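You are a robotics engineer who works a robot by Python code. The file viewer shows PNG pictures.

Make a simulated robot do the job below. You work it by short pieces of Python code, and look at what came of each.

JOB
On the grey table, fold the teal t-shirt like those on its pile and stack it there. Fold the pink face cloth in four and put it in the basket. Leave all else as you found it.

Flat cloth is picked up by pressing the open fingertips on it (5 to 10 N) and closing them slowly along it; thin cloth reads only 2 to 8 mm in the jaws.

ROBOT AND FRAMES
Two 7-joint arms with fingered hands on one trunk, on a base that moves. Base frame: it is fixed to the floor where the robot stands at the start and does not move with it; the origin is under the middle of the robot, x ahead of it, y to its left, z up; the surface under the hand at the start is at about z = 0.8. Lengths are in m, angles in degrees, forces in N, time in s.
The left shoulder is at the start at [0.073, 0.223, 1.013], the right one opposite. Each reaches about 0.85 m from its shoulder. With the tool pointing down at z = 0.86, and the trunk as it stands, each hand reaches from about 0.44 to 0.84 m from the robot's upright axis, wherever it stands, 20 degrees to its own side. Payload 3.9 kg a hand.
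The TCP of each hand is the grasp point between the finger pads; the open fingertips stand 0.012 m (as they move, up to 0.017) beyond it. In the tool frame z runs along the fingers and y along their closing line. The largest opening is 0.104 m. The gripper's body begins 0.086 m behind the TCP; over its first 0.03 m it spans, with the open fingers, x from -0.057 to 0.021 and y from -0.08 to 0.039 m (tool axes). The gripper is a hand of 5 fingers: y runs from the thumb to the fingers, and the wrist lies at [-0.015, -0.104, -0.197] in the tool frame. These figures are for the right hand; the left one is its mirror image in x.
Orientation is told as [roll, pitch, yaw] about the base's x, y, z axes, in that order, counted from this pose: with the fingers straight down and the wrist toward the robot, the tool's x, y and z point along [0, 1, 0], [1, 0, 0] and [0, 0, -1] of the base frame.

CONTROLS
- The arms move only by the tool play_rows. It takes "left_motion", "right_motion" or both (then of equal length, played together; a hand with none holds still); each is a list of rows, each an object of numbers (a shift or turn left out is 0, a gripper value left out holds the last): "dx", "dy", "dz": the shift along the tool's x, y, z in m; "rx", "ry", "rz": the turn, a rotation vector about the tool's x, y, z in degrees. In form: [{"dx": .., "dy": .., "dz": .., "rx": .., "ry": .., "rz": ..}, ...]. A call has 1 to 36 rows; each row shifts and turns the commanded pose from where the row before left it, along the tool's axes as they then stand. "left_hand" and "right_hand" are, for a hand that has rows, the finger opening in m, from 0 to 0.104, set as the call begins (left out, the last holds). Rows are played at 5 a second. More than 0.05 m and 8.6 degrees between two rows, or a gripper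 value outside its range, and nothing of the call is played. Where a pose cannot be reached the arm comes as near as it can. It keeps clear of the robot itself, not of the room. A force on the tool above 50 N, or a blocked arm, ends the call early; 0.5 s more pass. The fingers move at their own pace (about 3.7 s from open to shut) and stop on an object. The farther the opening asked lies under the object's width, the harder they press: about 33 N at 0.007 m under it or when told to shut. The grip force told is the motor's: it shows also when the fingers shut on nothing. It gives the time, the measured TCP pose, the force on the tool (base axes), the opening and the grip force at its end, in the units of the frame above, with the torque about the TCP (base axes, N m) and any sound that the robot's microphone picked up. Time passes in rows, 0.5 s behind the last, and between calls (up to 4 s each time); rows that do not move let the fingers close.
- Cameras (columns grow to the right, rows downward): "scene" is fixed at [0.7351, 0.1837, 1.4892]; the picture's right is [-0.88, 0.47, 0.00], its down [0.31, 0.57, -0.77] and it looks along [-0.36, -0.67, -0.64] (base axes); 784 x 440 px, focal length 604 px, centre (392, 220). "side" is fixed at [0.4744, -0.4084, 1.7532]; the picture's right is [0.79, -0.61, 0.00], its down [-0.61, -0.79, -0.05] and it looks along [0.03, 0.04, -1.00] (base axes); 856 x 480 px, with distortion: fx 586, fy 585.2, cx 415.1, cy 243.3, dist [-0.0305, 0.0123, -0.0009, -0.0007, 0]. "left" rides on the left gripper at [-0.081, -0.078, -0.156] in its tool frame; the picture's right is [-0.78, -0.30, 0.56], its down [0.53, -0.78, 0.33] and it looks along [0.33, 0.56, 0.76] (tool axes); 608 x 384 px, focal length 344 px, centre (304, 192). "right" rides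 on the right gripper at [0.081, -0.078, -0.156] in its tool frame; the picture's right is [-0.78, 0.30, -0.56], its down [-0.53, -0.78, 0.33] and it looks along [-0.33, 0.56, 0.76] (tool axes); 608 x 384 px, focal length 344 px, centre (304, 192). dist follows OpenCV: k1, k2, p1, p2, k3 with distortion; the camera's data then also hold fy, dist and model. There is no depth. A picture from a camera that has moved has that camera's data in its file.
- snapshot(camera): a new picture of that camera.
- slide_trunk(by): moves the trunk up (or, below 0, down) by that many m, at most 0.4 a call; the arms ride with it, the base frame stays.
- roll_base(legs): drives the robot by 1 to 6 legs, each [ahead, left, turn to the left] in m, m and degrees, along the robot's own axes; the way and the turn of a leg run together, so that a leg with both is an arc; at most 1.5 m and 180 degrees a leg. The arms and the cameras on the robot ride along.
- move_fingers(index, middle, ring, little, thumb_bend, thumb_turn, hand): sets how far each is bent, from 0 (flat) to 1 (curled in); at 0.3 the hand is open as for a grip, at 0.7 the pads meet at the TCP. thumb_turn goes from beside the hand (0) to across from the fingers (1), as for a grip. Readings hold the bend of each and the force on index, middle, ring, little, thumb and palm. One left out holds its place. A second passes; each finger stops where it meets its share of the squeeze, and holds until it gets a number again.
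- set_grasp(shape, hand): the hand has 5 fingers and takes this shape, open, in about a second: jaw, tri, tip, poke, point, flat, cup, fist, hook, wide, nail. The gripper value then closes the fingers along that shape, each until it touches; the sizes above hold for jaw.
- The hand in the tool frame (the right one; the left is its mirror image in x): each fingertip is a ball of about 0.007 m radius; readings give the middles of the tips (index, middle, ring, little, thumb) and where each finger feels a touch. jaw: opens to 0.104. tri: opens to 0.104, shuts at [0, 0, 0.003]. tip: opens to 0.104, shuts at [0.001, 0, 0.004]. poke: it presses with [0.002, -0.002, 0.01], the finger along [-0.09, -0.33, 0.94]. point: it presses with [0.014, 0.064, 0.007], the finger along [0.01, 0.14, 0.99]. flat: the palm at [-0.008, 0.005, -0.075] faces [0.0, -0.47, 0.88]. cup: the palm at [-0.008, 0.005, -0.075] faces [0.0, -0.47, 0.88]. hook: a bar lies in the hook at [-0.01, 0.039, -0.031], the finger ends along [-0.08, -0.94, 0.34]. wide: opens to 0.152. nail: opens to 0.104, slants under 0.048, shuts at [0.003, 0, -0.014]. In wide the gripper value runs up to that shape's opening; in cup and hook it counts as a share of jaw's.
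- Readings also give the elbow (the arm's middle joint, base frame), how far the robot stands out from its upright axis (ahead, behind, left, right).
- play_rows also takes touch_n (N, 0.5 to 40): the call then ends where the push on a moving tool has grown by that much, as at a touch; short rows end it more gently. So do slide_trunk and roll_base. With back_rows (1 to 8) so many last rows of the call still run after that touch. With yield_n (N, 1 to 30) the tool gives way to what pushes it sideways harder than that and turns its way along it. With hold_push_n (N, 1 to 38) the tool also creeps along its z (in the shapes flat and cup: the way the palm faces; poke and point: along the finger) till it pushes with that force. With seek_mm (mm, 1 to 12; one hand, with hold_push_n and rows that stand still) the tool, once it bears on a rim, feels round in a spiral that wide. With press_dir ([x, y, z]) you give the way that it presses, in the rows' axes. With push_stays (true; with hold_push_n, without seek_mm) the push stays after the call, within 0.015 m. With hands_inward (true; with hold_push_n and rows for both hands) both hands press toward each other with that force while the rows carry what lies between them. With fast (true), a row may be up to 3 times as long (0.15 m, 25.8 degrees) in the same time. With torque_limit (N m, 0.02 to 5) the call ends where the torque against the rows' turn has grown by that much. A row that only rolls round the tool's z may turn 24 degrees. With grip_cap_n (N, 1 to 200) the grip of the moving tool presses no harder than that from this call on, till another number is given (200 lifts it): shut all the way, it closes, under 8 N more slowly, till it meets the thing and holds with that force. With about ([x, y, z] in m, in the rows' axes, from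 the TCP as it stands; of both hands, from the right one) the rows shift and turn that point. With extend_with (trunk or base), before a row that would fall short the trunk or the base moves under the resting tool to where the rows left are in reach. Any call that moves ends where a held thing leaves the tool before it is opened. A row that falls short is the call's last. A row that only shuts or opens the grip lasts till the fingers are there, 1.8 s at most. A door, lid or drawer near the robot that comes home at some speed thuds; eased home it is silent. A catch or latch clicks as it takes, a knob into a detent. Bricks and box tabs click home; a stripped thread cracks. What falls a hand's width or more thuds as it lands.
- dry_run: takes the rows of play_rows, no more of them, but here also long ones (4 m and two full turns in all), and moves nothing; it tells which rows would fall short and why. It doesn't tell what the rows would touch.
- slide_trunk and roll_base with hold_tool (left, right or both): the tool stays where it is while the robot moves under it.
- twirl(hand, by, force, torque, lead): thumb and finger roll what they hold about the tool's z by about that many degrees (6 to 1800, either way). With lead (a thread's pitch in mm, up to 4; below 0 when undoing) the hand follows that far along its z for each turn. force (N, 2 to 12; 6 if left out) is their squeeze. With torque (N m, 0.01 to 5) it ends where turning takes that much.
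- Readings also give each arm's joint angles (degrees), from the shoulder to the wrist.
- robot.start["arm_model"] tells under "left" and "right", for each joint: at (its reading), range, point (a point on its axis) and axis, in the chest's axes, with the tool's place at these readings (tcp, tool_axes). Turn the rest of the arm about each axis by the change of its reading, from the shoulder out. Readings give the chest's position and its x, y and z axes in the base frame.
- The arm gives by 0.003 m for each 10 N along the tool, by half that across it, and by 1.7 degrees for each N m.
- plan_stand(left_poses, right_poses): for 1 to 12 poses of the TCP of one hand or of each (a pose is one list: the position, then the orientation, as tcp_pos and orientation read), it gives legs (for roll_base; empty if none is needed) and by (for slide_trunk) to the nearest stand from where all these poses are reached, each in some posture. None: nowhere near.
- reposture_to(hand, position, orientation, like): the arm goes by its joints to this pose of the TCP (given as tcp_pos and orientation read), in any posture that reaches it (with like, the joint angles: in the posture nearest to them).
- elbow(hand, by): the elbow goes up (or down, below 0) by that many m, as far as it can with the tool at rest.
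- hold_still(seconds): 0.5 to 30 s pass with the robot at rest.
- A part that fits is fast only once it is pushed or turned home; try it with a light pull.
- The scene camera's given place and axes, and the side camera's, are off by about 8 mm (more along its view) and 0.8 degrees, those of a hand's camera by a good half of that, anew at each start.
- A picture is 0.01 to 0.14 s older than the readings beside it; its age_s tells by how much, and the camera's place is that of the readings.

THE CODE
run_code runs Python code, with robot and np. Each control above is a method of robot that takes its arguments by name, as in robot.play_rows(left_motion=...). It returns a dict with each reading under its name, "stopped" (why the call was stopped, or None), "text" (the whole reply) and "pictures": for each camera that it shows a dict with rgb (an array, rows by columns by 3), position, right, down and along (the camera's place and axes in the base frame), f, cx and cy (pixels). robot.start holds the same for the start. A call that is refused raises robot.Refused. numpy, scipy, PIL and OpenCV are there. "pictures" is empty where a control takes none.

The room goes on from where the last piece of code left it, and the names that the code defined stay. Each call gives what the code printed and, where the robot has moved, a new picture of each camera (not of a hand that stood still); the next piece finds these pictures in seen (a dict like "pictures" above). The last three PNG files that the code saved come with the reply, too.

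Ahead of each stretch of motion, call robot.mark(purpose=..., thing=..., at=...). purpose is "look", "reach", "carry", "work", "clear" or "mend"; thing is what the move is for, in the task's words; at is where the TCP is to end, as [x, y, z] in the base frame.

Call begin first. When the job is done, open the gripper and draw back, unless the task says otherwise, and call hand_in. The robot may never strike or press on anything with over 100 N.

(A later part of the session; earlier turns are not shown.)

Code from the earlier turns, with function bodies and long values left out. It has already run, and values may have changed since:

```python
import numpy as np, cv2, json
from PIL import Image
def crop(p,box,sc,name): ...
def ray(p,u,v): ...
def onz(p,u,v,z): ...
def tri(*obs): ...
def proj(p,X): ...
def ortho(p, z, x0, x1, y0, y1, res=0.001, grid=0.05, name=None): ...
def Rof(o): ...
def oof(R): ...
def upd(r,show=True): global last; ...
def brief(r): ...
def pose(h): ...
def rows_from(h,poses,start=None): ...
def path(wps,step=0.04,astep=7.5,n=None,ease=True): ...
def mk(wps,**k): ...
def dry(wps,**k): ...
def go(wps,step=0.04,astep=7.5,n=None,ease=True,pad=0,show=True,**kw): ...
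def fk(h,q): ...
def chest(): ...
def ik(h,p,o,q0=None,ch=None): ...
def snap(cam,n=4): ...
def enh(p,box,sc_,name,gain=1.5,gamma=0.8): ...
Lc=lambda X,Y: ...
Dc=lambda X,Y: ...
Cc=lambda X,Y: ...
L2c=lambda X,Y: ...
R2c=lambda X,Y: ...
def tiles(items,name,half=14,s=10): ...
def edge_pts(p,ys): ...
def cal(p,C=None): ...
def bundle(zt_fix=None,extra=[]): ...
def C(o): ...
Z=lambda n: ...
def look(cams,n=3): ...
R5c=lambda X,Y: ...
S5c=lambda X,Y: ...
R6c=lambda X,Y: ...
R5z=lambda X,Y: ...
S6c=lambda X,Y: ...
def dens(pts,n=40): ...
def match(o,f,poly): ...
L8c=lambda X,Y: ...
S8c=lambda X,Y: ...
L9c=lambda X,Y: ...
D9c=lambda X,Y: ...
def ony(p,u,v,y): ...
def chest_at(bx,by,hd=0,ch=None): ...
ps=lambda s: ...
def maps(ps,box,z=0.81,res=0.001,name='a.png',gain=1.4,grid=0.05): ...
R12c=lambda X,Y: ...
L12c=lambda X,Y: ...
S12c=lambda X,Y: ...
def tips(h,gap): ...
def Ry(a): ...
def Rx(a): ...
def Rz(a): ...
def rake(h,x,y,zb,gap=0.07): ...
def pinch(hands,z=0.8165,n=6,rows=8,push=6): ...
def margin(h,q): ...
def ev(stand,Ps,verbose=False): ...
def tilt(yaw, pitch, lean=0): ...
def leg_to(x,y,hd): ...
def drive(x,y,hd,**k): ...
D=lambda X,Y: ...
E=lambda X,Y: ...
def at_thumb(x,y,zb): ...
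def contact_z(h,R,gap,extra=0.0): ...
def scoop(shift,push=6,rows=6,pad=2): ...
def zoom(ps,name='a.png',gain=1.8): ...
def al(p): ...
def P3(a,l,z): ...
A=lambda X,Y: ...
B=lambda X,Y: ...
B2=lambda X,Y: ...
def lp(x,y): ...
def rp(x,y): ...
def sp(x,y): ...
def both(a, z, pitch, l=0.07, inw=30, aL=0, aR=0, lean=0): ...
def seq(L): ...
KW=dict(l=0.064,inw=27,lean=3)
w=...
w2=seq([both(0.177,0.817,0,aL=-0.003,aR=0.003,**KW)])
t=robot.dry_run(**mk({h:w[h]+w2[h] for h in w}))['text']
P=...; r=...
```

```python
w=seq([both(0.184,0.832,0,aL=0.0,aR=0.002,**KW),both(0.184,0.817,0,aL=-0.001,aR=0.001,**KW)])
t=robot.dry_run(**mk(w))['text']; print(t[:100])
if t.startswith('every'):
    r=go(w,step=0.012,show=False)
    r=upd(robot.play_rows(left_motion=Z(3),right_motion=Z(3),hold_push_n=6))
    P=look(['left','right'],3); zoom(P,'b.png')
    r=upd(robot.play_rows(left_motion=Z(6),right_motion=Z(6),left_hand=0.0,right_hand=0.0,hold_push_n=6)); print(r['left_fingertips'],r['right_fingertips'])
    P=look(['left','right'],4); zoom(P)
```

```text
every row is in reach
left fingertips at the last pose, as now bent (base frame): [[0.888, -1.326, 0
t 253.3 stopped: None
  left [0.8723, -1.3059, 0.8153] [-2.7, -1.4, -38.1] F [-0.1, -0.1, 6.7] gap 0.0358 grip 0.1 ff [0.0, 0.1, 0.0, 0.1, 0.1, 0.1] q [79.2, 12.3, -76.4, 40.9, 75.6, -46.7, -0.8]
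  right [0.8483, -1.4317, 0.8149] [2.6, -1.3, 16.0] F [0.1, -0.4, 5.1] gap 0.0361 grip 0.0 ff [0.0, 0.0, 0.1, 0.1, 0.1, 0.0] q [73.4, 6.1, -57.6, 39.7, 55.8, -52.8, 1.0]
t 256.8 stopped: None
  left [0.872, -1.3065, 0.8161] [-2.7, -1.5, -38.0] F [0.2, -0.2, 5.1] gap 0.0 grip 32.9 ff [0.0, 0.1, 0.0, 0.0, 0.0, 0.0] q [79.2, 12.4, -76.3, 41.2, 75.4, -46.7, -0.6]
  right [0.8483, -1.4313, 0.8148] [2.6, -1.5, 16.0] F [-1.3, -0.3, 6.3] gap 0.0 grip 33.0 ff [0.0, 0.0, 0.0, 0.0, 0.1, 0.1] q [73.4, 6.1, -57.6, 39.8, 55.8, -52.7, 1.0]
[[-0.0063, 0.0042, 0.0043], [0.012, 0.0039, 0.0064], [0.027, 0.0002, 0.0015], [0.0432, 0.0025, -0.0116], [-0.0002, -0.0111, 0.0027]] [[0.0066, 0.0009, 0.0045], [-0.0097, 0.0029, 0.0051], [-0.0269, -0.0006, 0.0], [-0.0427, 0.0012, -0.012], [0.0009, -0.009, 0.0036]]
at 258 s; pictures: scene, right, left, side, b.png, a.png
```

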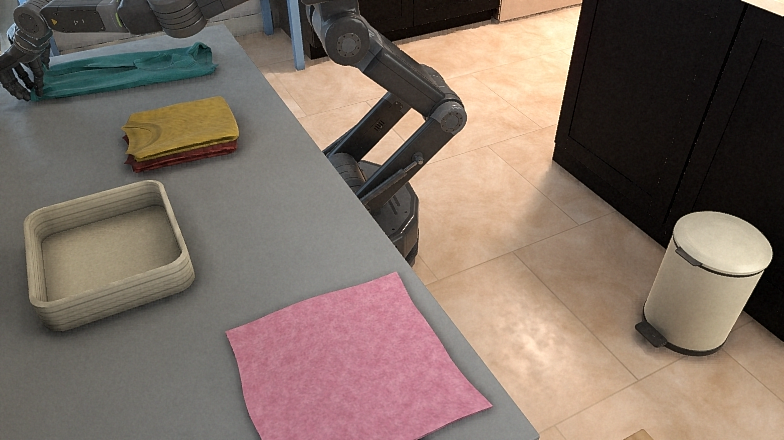

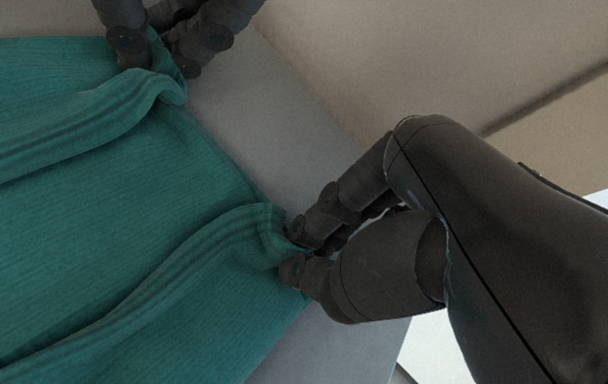

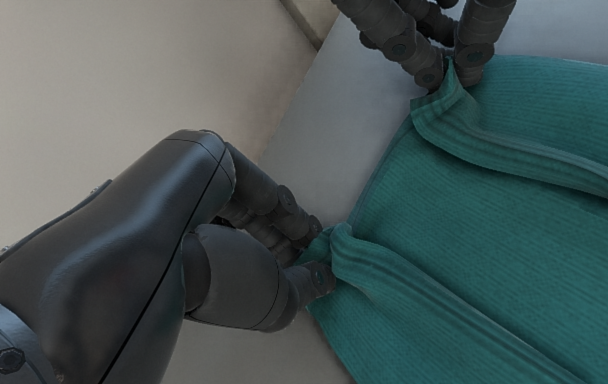

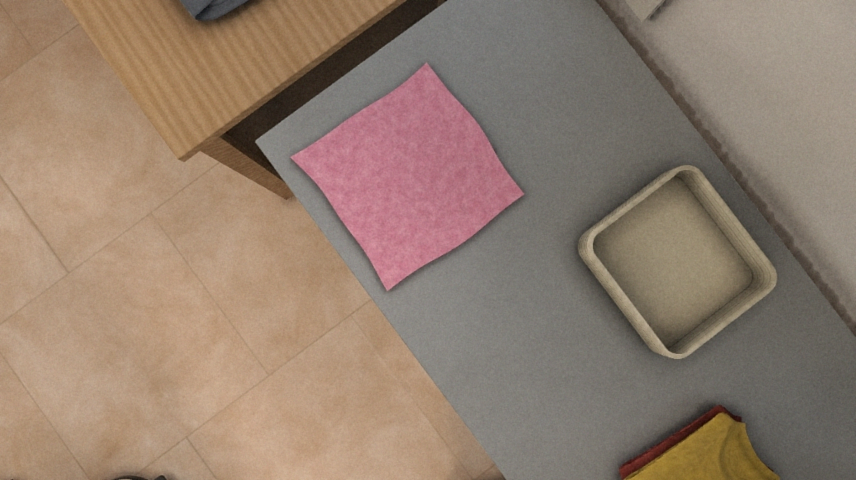

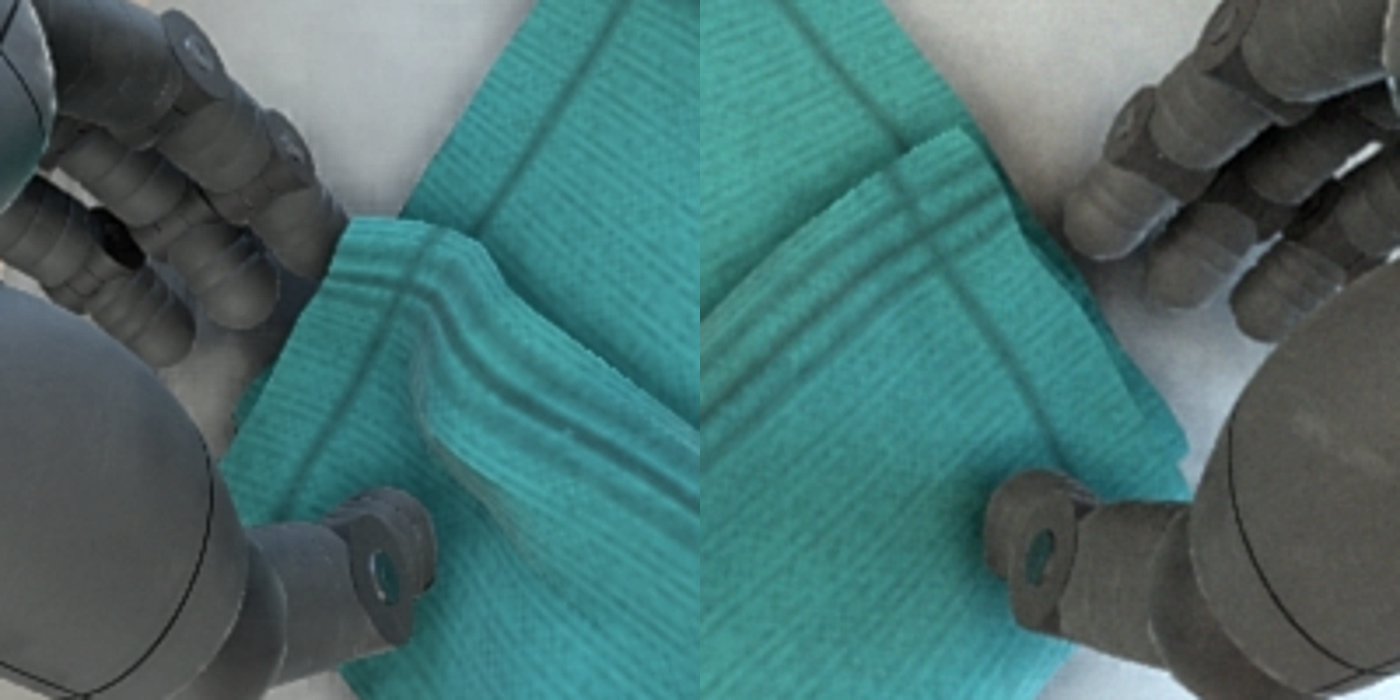

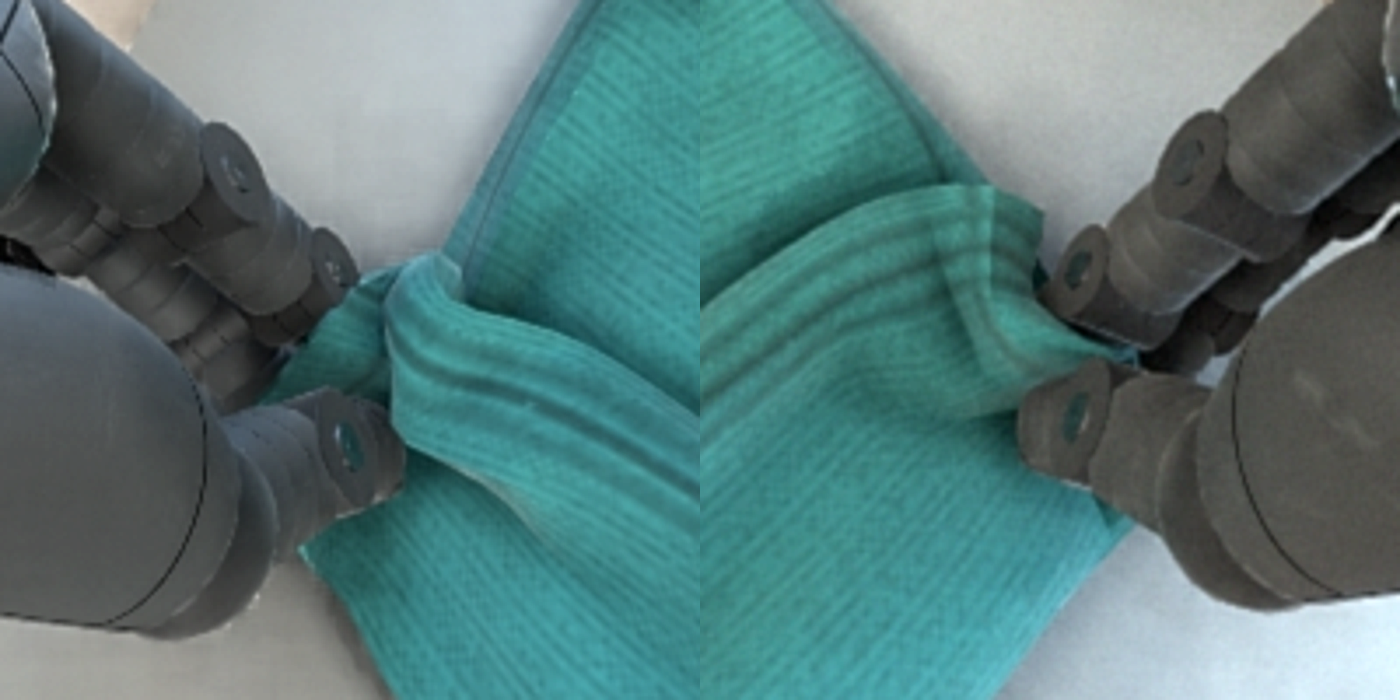

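```python
def B_(a,z,pitch,l=0.068,**k): return both(a,z,pitch,l=l,inw=27,lean=3,**k)
w=seq([B_(0.180,0.84,0,l=0.065),B_(0.150,0.895,-3,l=0.067),B_(0.095,0.945,-8),B_(0.025,0.968,-14)])
t=robot.dry_run(**mk(w))['text']; print(t[:100])
if t.startswith('every'):
    robot.mark(purpose='work',thing='teal t-shirt',at=P3(-0.185,0,0.835).tolist())
    r=go(w,step=0.02,astep=5); print(r['left_fingertips'],r['right_fingertips'])
    P=look(['left','scene','right'],5); enh(P[1],(15,0,255,135),5,'c.png',gain=1.5)
    Image.fromarray(np.clip(np.hstack([cv2.resize(p['rgb'],None,fx=1.5,fy=1.5,interpolation=cv2.INTER_CUBIC) for p in (P[0],P[2])])*1.6,0,255).astype(np.uint8)).save('b.png')
    maps([P[1]],(0.40,0.92,-1.5,-1.05),z=0.806,res=0.0007,name='a.png',gain=1.6)
```

```text
every row is in reach
left fingertips at the last pose, as now bent (base frame): [[0.718, -1.279, 0
t 260.6 stopped: None
  left [0.7178, -1.2705, 0.9644] [3.9, -13.5, -38.8] F [0.0, -0.6, 0.3] gap 0.0 grip 32.8 ff [0.1, 0.0, 0.0, 0.0, 0.0, 0.0] q [86.3, 42.1, -77.4, 110.7, 49.8, -62.4, 44.8]
  right [0.6925, -1.4054, 0.9648] [-3.7, -13.5, 16.7] F [0.0, 0.0, 0.0] gap 0.0 grip 33.4 ff [0.0, 0.1, 0.1, 0.1, 0.0, 0.1] q [69.9, 29.9, -56.7, 109.4, 39.7, -77.8, 37.6]
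[[-0.0063, 0.0042, 0.0043], [0.0124, 0.0042, 0.0064], [0.027, 0.0002, 0.0015], [0.0432, 0.0025, -0.0116], [-0.0011, -0.0099, 0.0028]] [[0.0066, 0.0009, 0.0045], [-0.0125, 0.0032, 0.0051], [-0.0269, -0.0006, 0.0], [-0.0427, 0.0012, -0.012], [-0.0004, -0.0066, 0.003]]
at 261 s; pictures: scene, right, left, side, c.png, b.png, a.png
```

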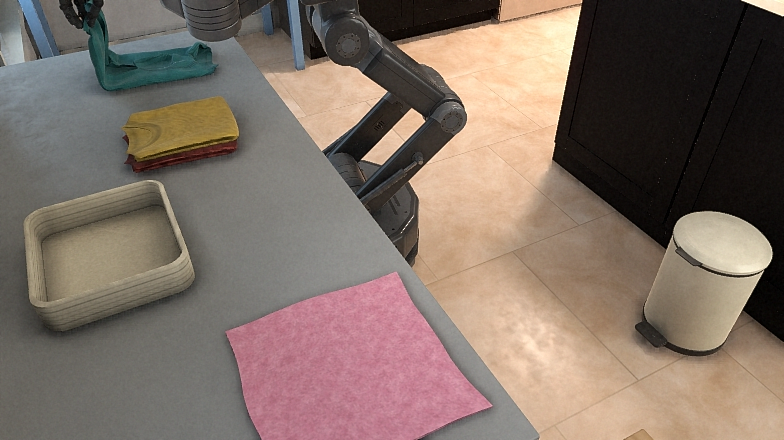

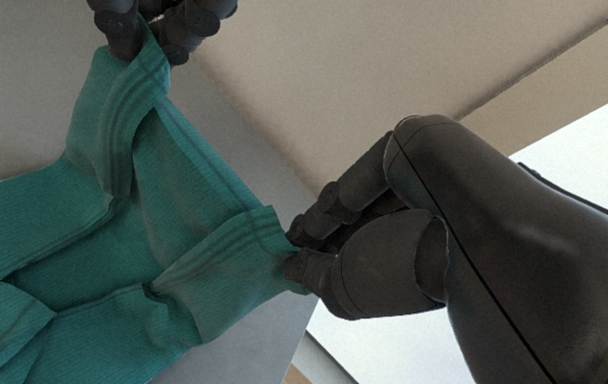

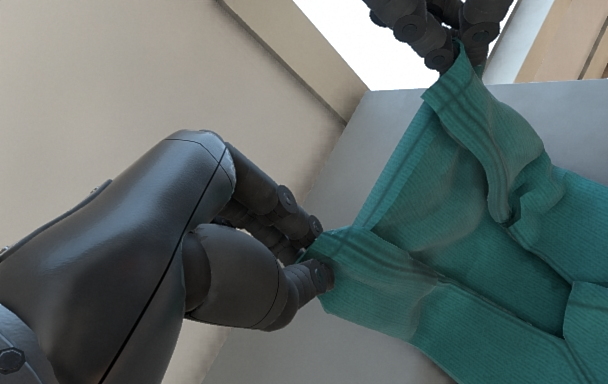

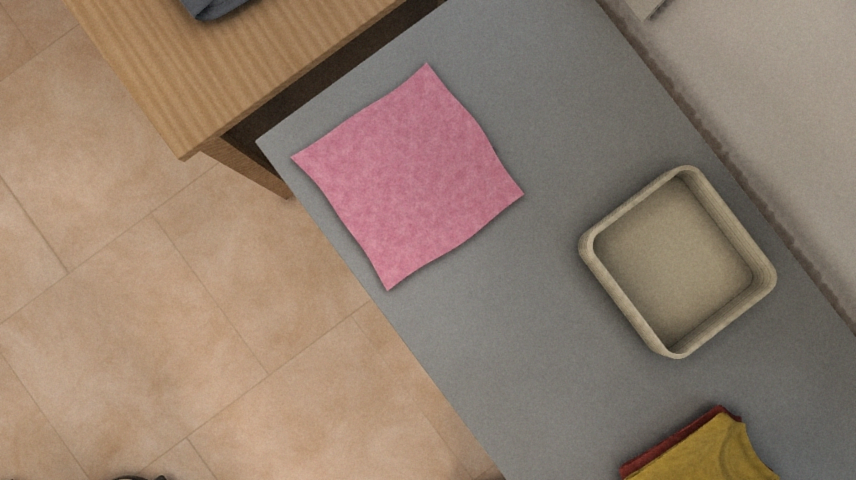

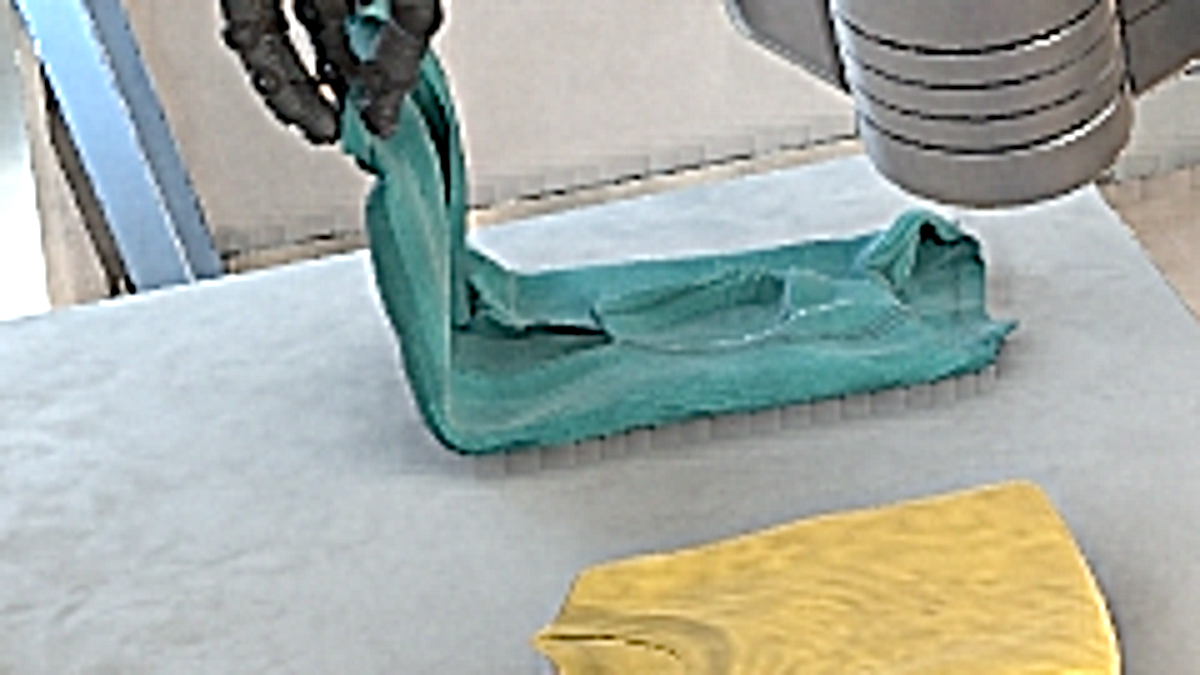

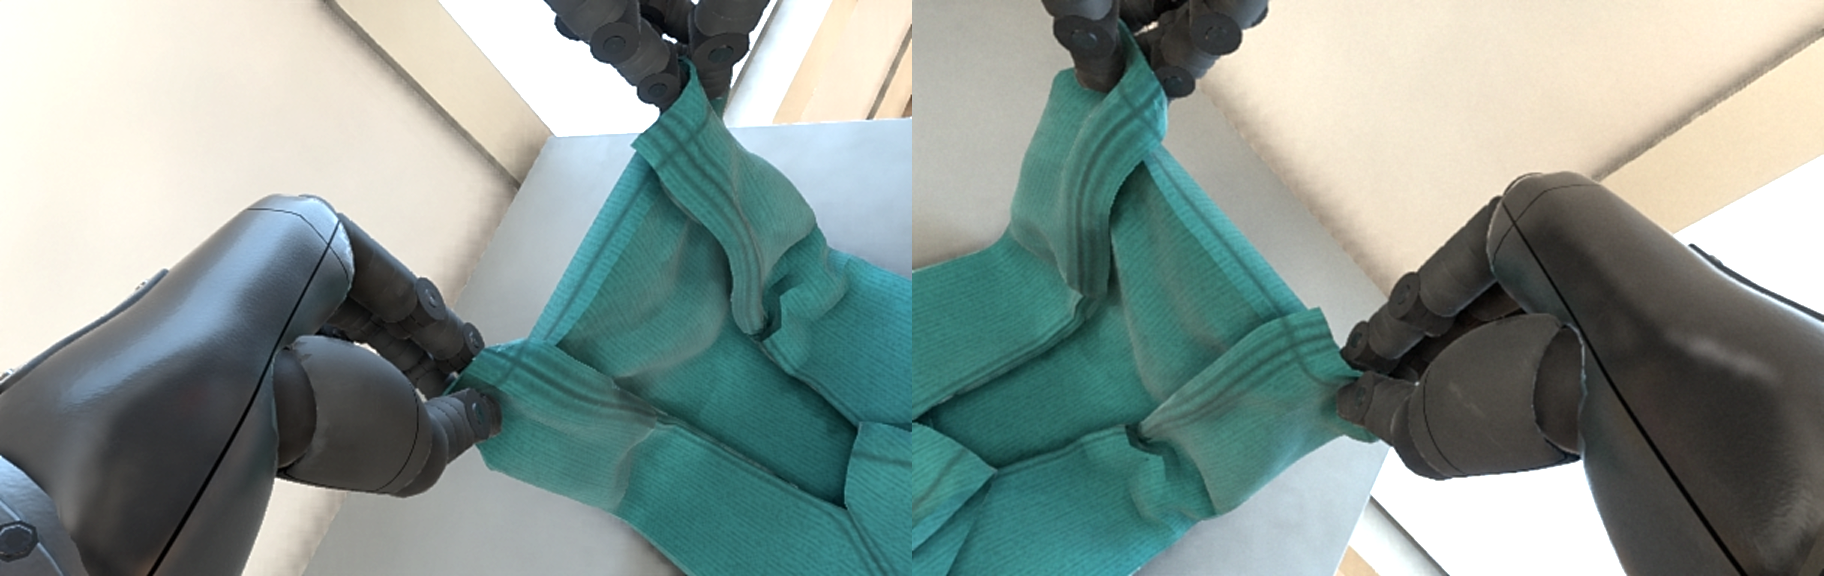

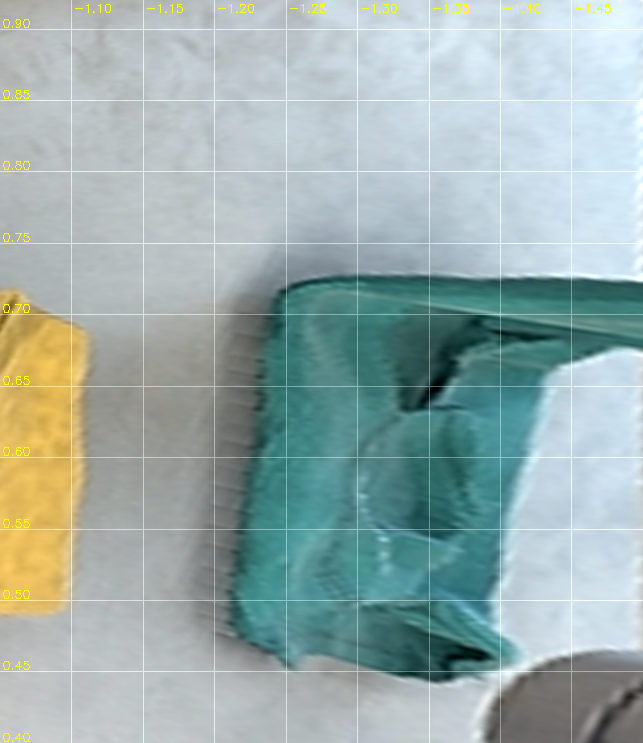

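```python
r=upd(robot.roll_base(legs=[[-0.085,0.001,0]]),False); print(r['robot x, y, heading'],r['stopped'],al(pose('left')[0]),al(pose('right')[0]))
w=seq([B_(-0.115,0.930,-22,aL=-0.002,aR=0.002),B_(-0.155,0.885,-28,aL=-0.003,aR=0.003)])
w2=seq([B_(-0.185,0.84,-33,aL=-0.004,aR=0.004)])
t=robot.dry_run(**mk({h:w[h]+w2[h] for h in w}))['text']; print(t[:200])
if t.startswith('every'):
    r=go(w,step=0.02,astep=5); print(r['left_fingertips'],r['right_fingertips'],r['left_elbow'],r['right_elbow'])
    P=look(['left','scene','right'],5); enh(P[1],(15,0,255,135),5,'c.png',gain=1.5)
    Image.fromarray(np.clip(np.hstack([cv2.resize(p['rgb'],None,fx=1.5,fy=1.5,interpolation=cv2.INTER_CUBIC) for p in (P[0],P[2])])*1.6,0,255).astype(np.uint8)).save('b.png')
    maps([P[1],P[0],P[2]],(0.40,0.75,-1.45,-1.15),z=0.808,res=0.0006,name='a.png',gain=1.6)
```

```text
[0.0719, -1.2416, -10.2] None (np.float64(-0.060367843811416175), np.float64(-0.06843868375093477)) (np.float64(-0.05981460892999348), np.float64(0.06857304542276041))
every row is in reach
left fingertips at the last pose, as now bent (base frame): [[0.508, -1.239, 0.837], [0.52, -1.224, 0.84], [0.523, -1.209, 0.845], [0.527, -1.195, 0.86], [0.502, -1.225, 0.833]]

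t 264.6 stopped: None
  left [0.5368, -1.2362, 0.8855] [10.9, -26.1, -41.2] F [-0.5, -0.5, -0.1] gap 0.0 grip 33.5 ff [0.0, 0.1, 0.1, 0.0, 0.0, 0.1] q [66.3, 49.5, -83.7, 134.7, 5.6, -66.3, 64.6]
  right [0.5172, -1.3705, 0.8853] [-11.0, -26.0, 19.3] F [0.1, -0.2, 0.5] gap 0.0 grip 33.0 ff [0.0, 0.0, 0.0, 0.0, 0.0, 0.1] q [49.9, 36.7, -66.2, 131.6, 3.4, -74.8, 50.3]
[[-0.0063, 0.0042, 0.0043], [0.0124, 0.0042, 0.0064], [0.027, 0.0002, 0.0015], [0.0432, 0.0025, -0.0116], [0.0001, -0.0089, 0.0037]] [[0.0066, 0.0009, 0.0045], [-0.0118, 0.0029, 0.0059], [-0.0269, -0.0006, 0.0], [-0.0427, 0.0012, -0.012], [-0.0011, -0.0066, 0.002]] [0.388, -0.832, 1.016] [0.233, -1.681, 0.936]
at 265 s; pictures: scene, right, left, side, c.png, b.png, a.png
```

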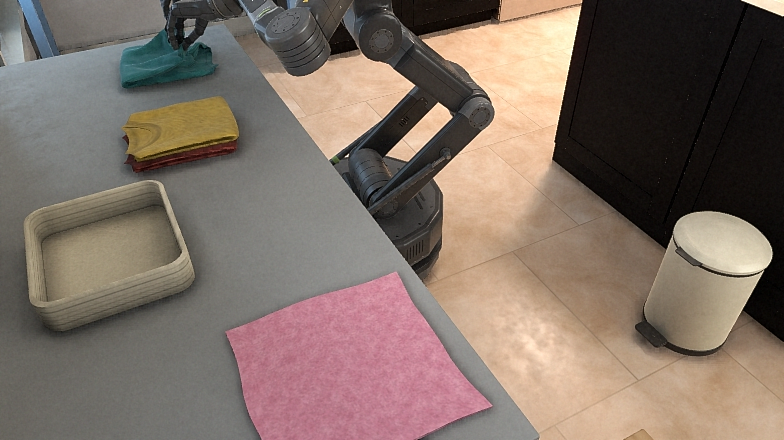

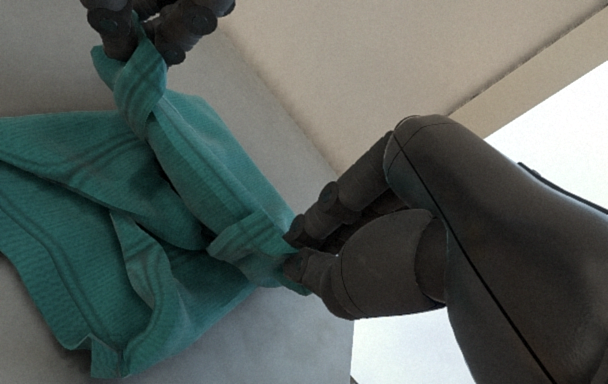

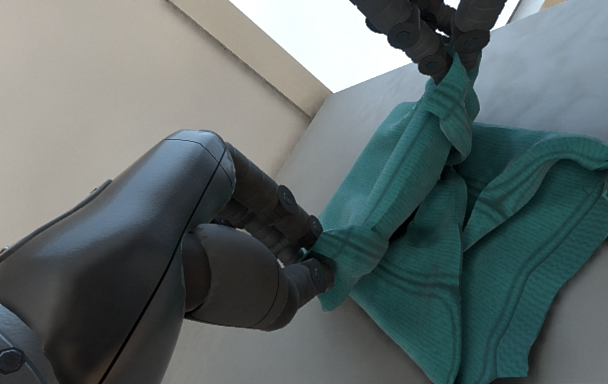

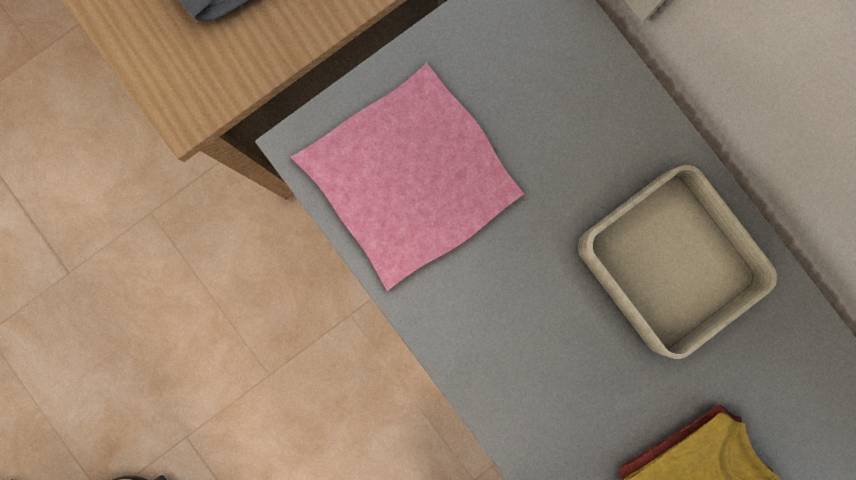

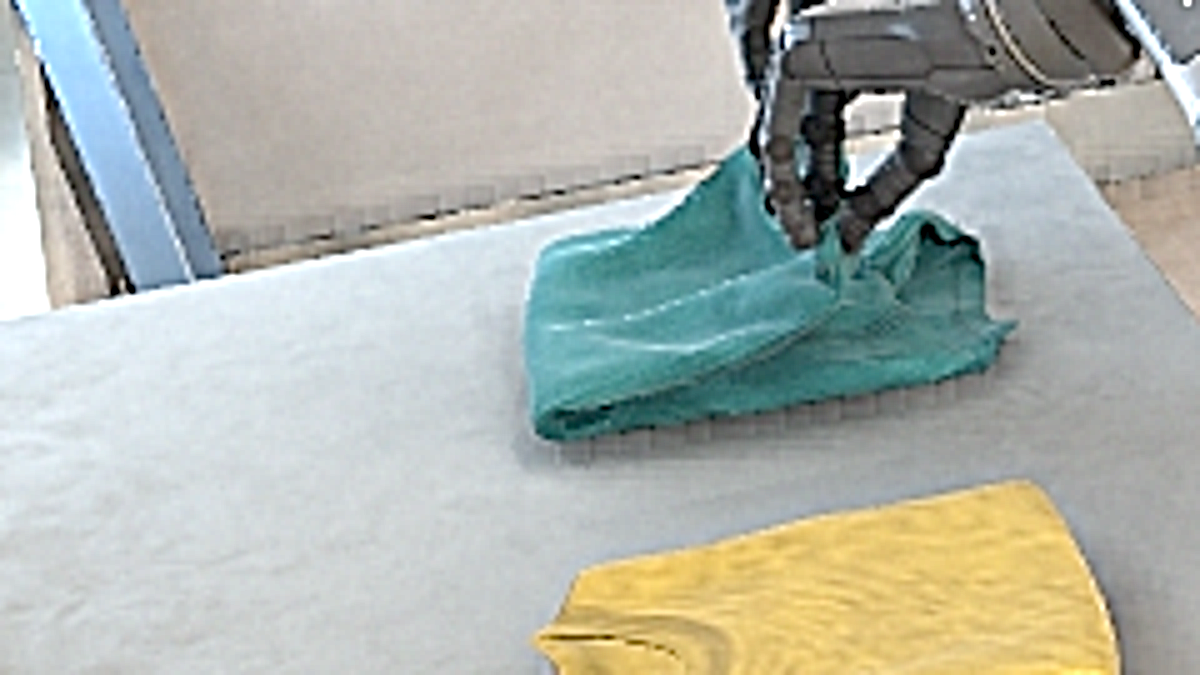

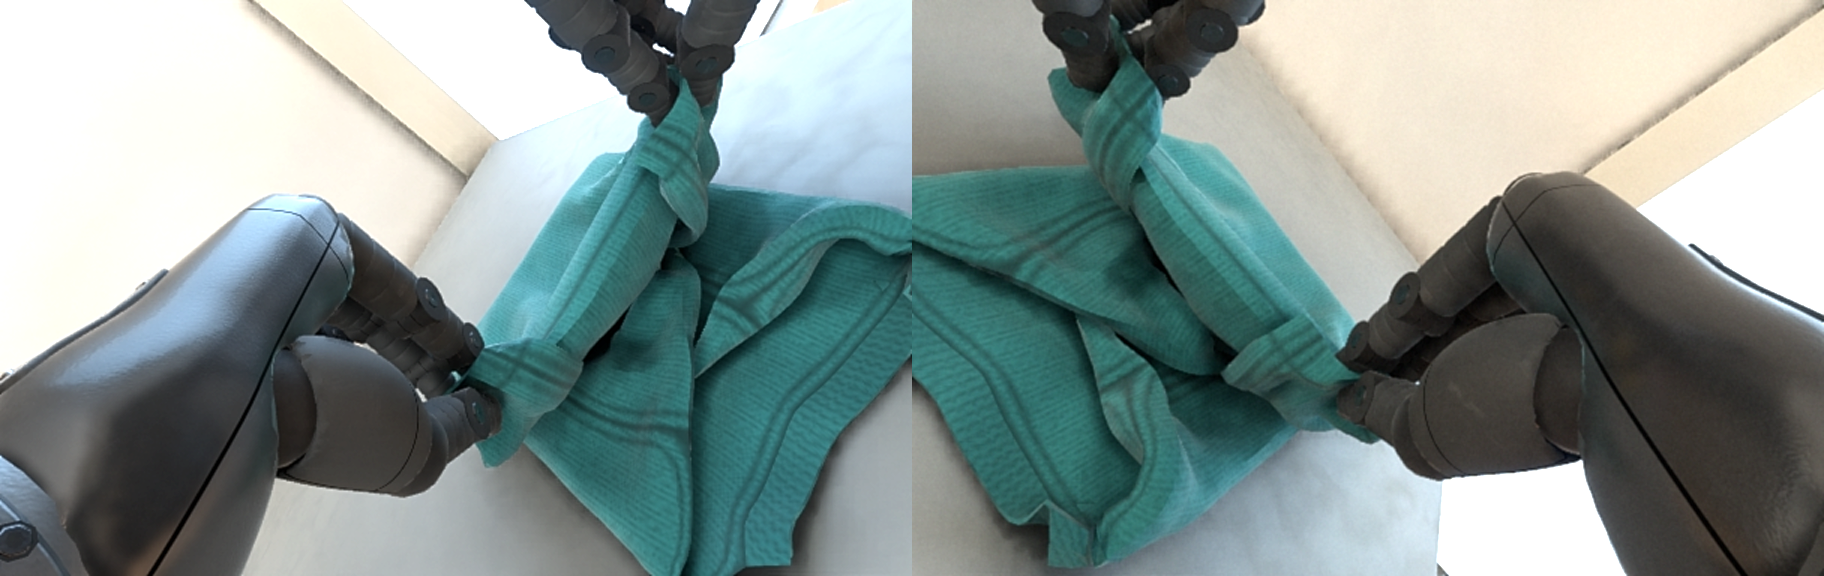

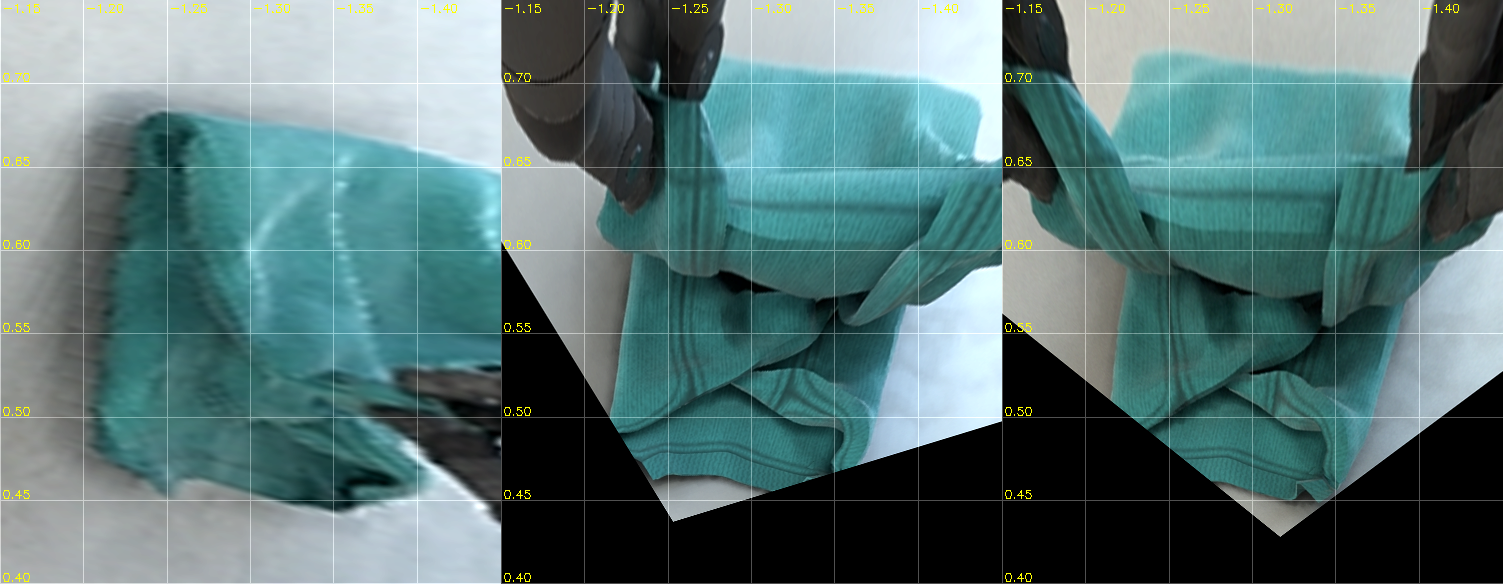

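```python
w=seq([B_(-0.182,0.858,-34,aL=-0.004,aR=0.004),B_(-0.194,0.840,-38,aL=-0.004,aR=0.004)])
t=robot.dry_run(**mk(w))['text']; print(t[:200])
if t.startswith('every'):
    r=go(w,step=0.015,astep=5); print(r['left_fingertips'],r['right_fingertips'],r['left_elbow'],r['right_elbow'])
    P=look(['left','scene','right'],5); enh(P[1],(75,0,255,115),6,'c.png',gain=1.5)
    Image.fromarray(np.clip(np.hstack([cv2.resize(p['rgb'],None,fx=1.5,fy=1.5,interpolation=cv2.INTER_CUBIC) for p in (P[0],P[2])])*1.6,0,255).astype(np.uint8)).save('b.png')
```

```text
every row is in reach
left fingertips at the last pose, as now bent (base frame): [[0.501, -1.237, 0.836], [0.512, -1.222, 0.84], [0.515, -1.207, 0.845], [0.517, -1.193, 0.861], [0.496, -1.223, 0.832]
t 266.8 stopped: None
  left [0.4989, -1.2283, 0.8396] [17.1, -34.6, -44.3] F [-0.3, 0.0, 0.5] gap 0.0 grip 33.3 ff [0.1, 0.1, 0.0, 0.0, 0.1, 0.0] q [50.7, 50.2, -89.3, 136.0, -26.5, -67.0, 71.0]
  right [0.4811, -1.3639, 0.8402] [-17.2, -34.5, 22.6] F [-0.1, 0.1, 0.1] gap 0.0 grip 33.3 ff [0.0, 0.0, 0.0, 0.0, 0.1, 0.1] q [37.1, 38.8, -74.1, 132.6, -25.3, -68.9, 56.8]
[[-0.0063, 0.0042, 0.0043], [0.0124, 0.0042, 0.0064], [0.027, 0.0002, 0.0015], [0.0432, 0.0025, -0.0116], [0.0001, -0.0089, 0.0037]] [[0.0066, 0.0009, 0.0045], [-0.0118, 0.0029, 0.0059], [-0.0269, -0.0006, 0.0], [-0.0427, 0.0012, -0.012], [-0.0006, -0.0048, 0.0019]] [0.35, -0.822, 0.967] [0.18, -1.681, 0.901]
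at 267 s; pictures: scene, right, left, side, c.png, b.png
```

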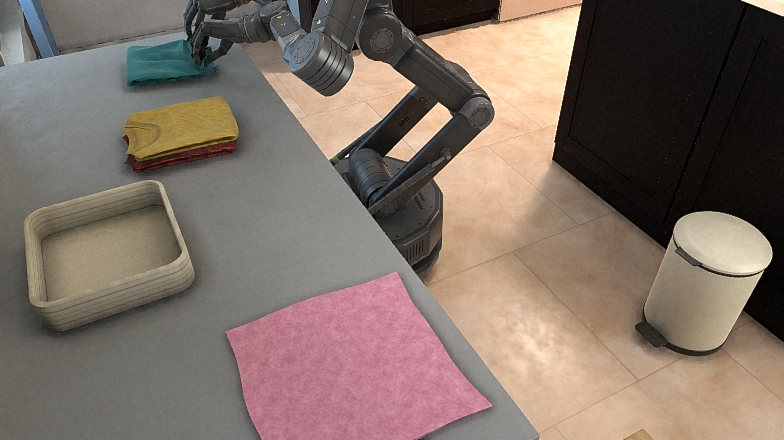

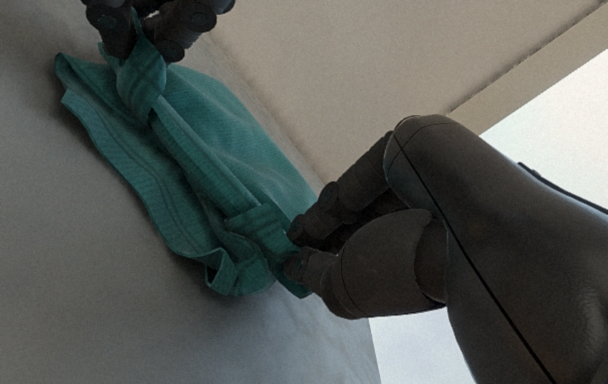

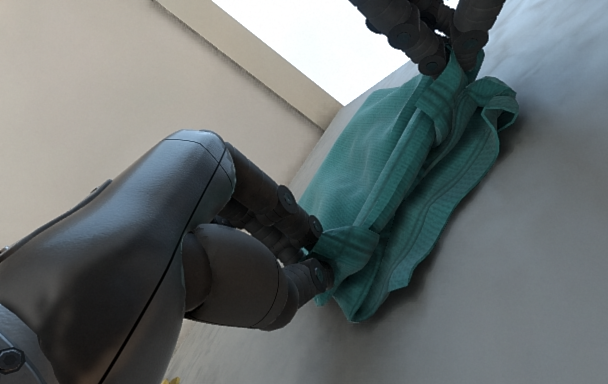

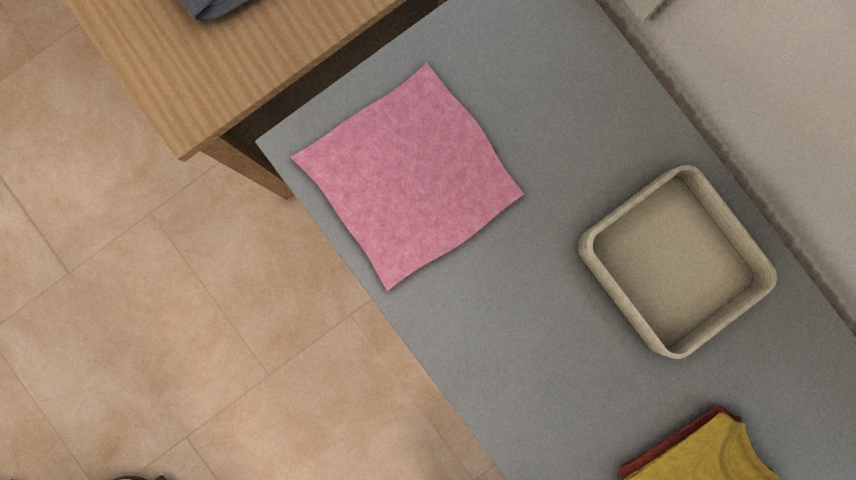

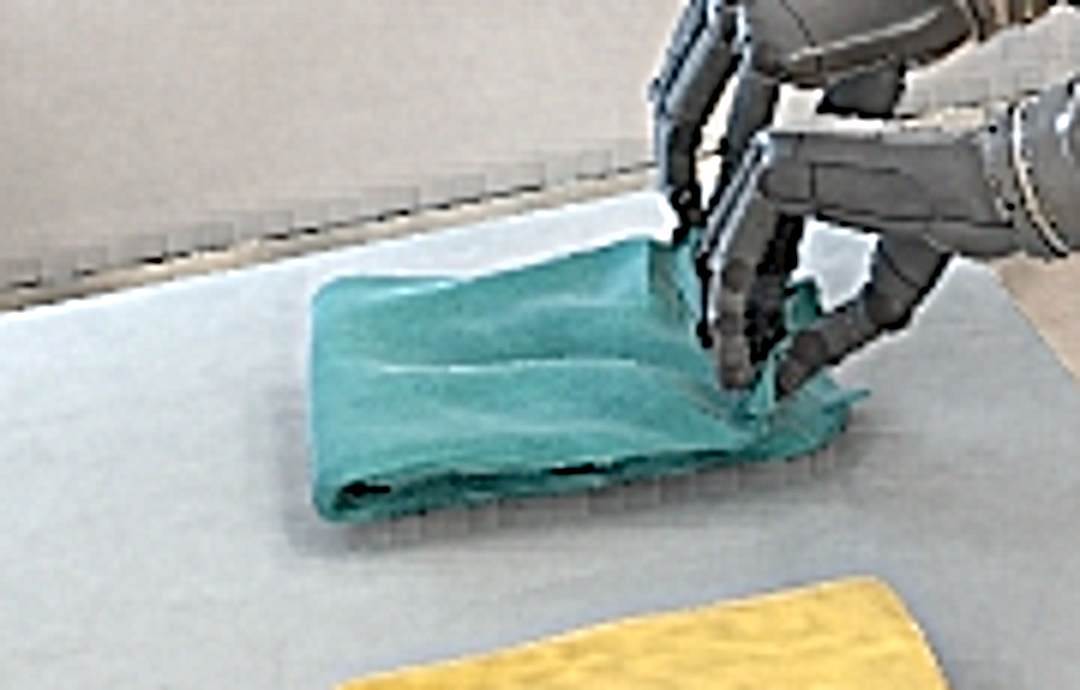

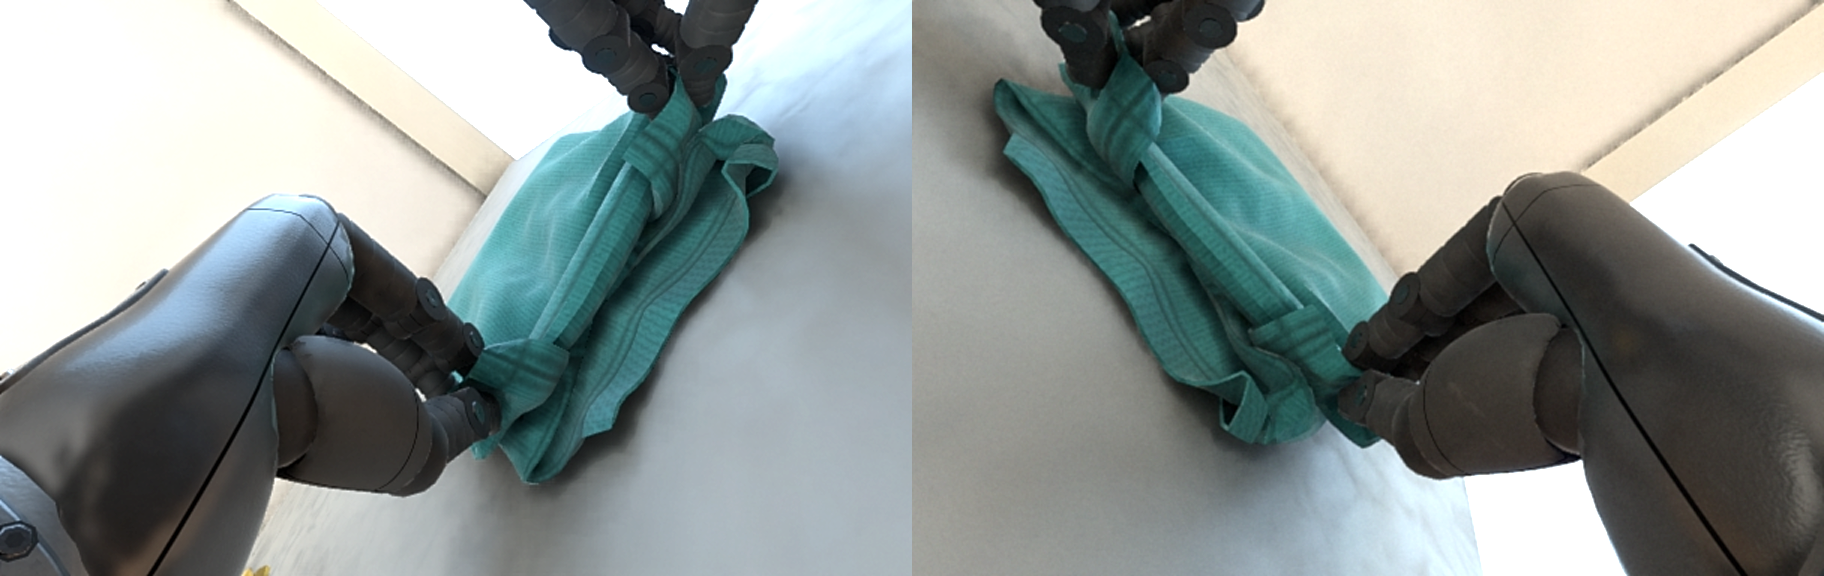

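```python
robot.mark(purpose='clear',thing='teal t-shirt',at=P3(-0.205,0,0.87).tolist())
r=upd(robot.play_rows(left_motion=Z(2),right_motion=Z(2),left_hand=0.026,right_hand=0.026))
P=look(['left','scene','right'],5); enh(P[1],(75,0,255,115),6,'c.png',gain=1.5)
Image.fromarray(np.clip(np.hstack([cv2.resize(p['rgb'],None,fx=1.5,fy=1.5,interpolation=cv2.INTER_CUBIC) for p in (P[0],P[2])])*1.6,0,255).astype(np.uint8)).save('b.png')
```

```text
t 268.1 stopped: None
  left [0.4992, -1.2281, 0.8399] [17.1, -34.6, -44.3] F [-0.8, -0.3, 0.4] gap 0.0258 grip 0.1 ff [0.1, 0.0, 0.0, 0.0, 0.1, 0.1] q [50.7, 50.2, -89.3, 136.0, -26.4, -66.9, 71.0]
  right [0.4811, -1.3639, 0.8402] [-17.2, -34.5, 22.6] F [0.0, -0.2, -0.2] gap 0.0266 grip 0.2 ff [0.0, 0.0, 0.1, 0.1, 0.0, 0.0] q [37.1, 38.8, -74.0, 132.6, -25.3, -68.9, 56.8]
at 268 s; pictures: scene, right, left, side, c.png, b.png
```

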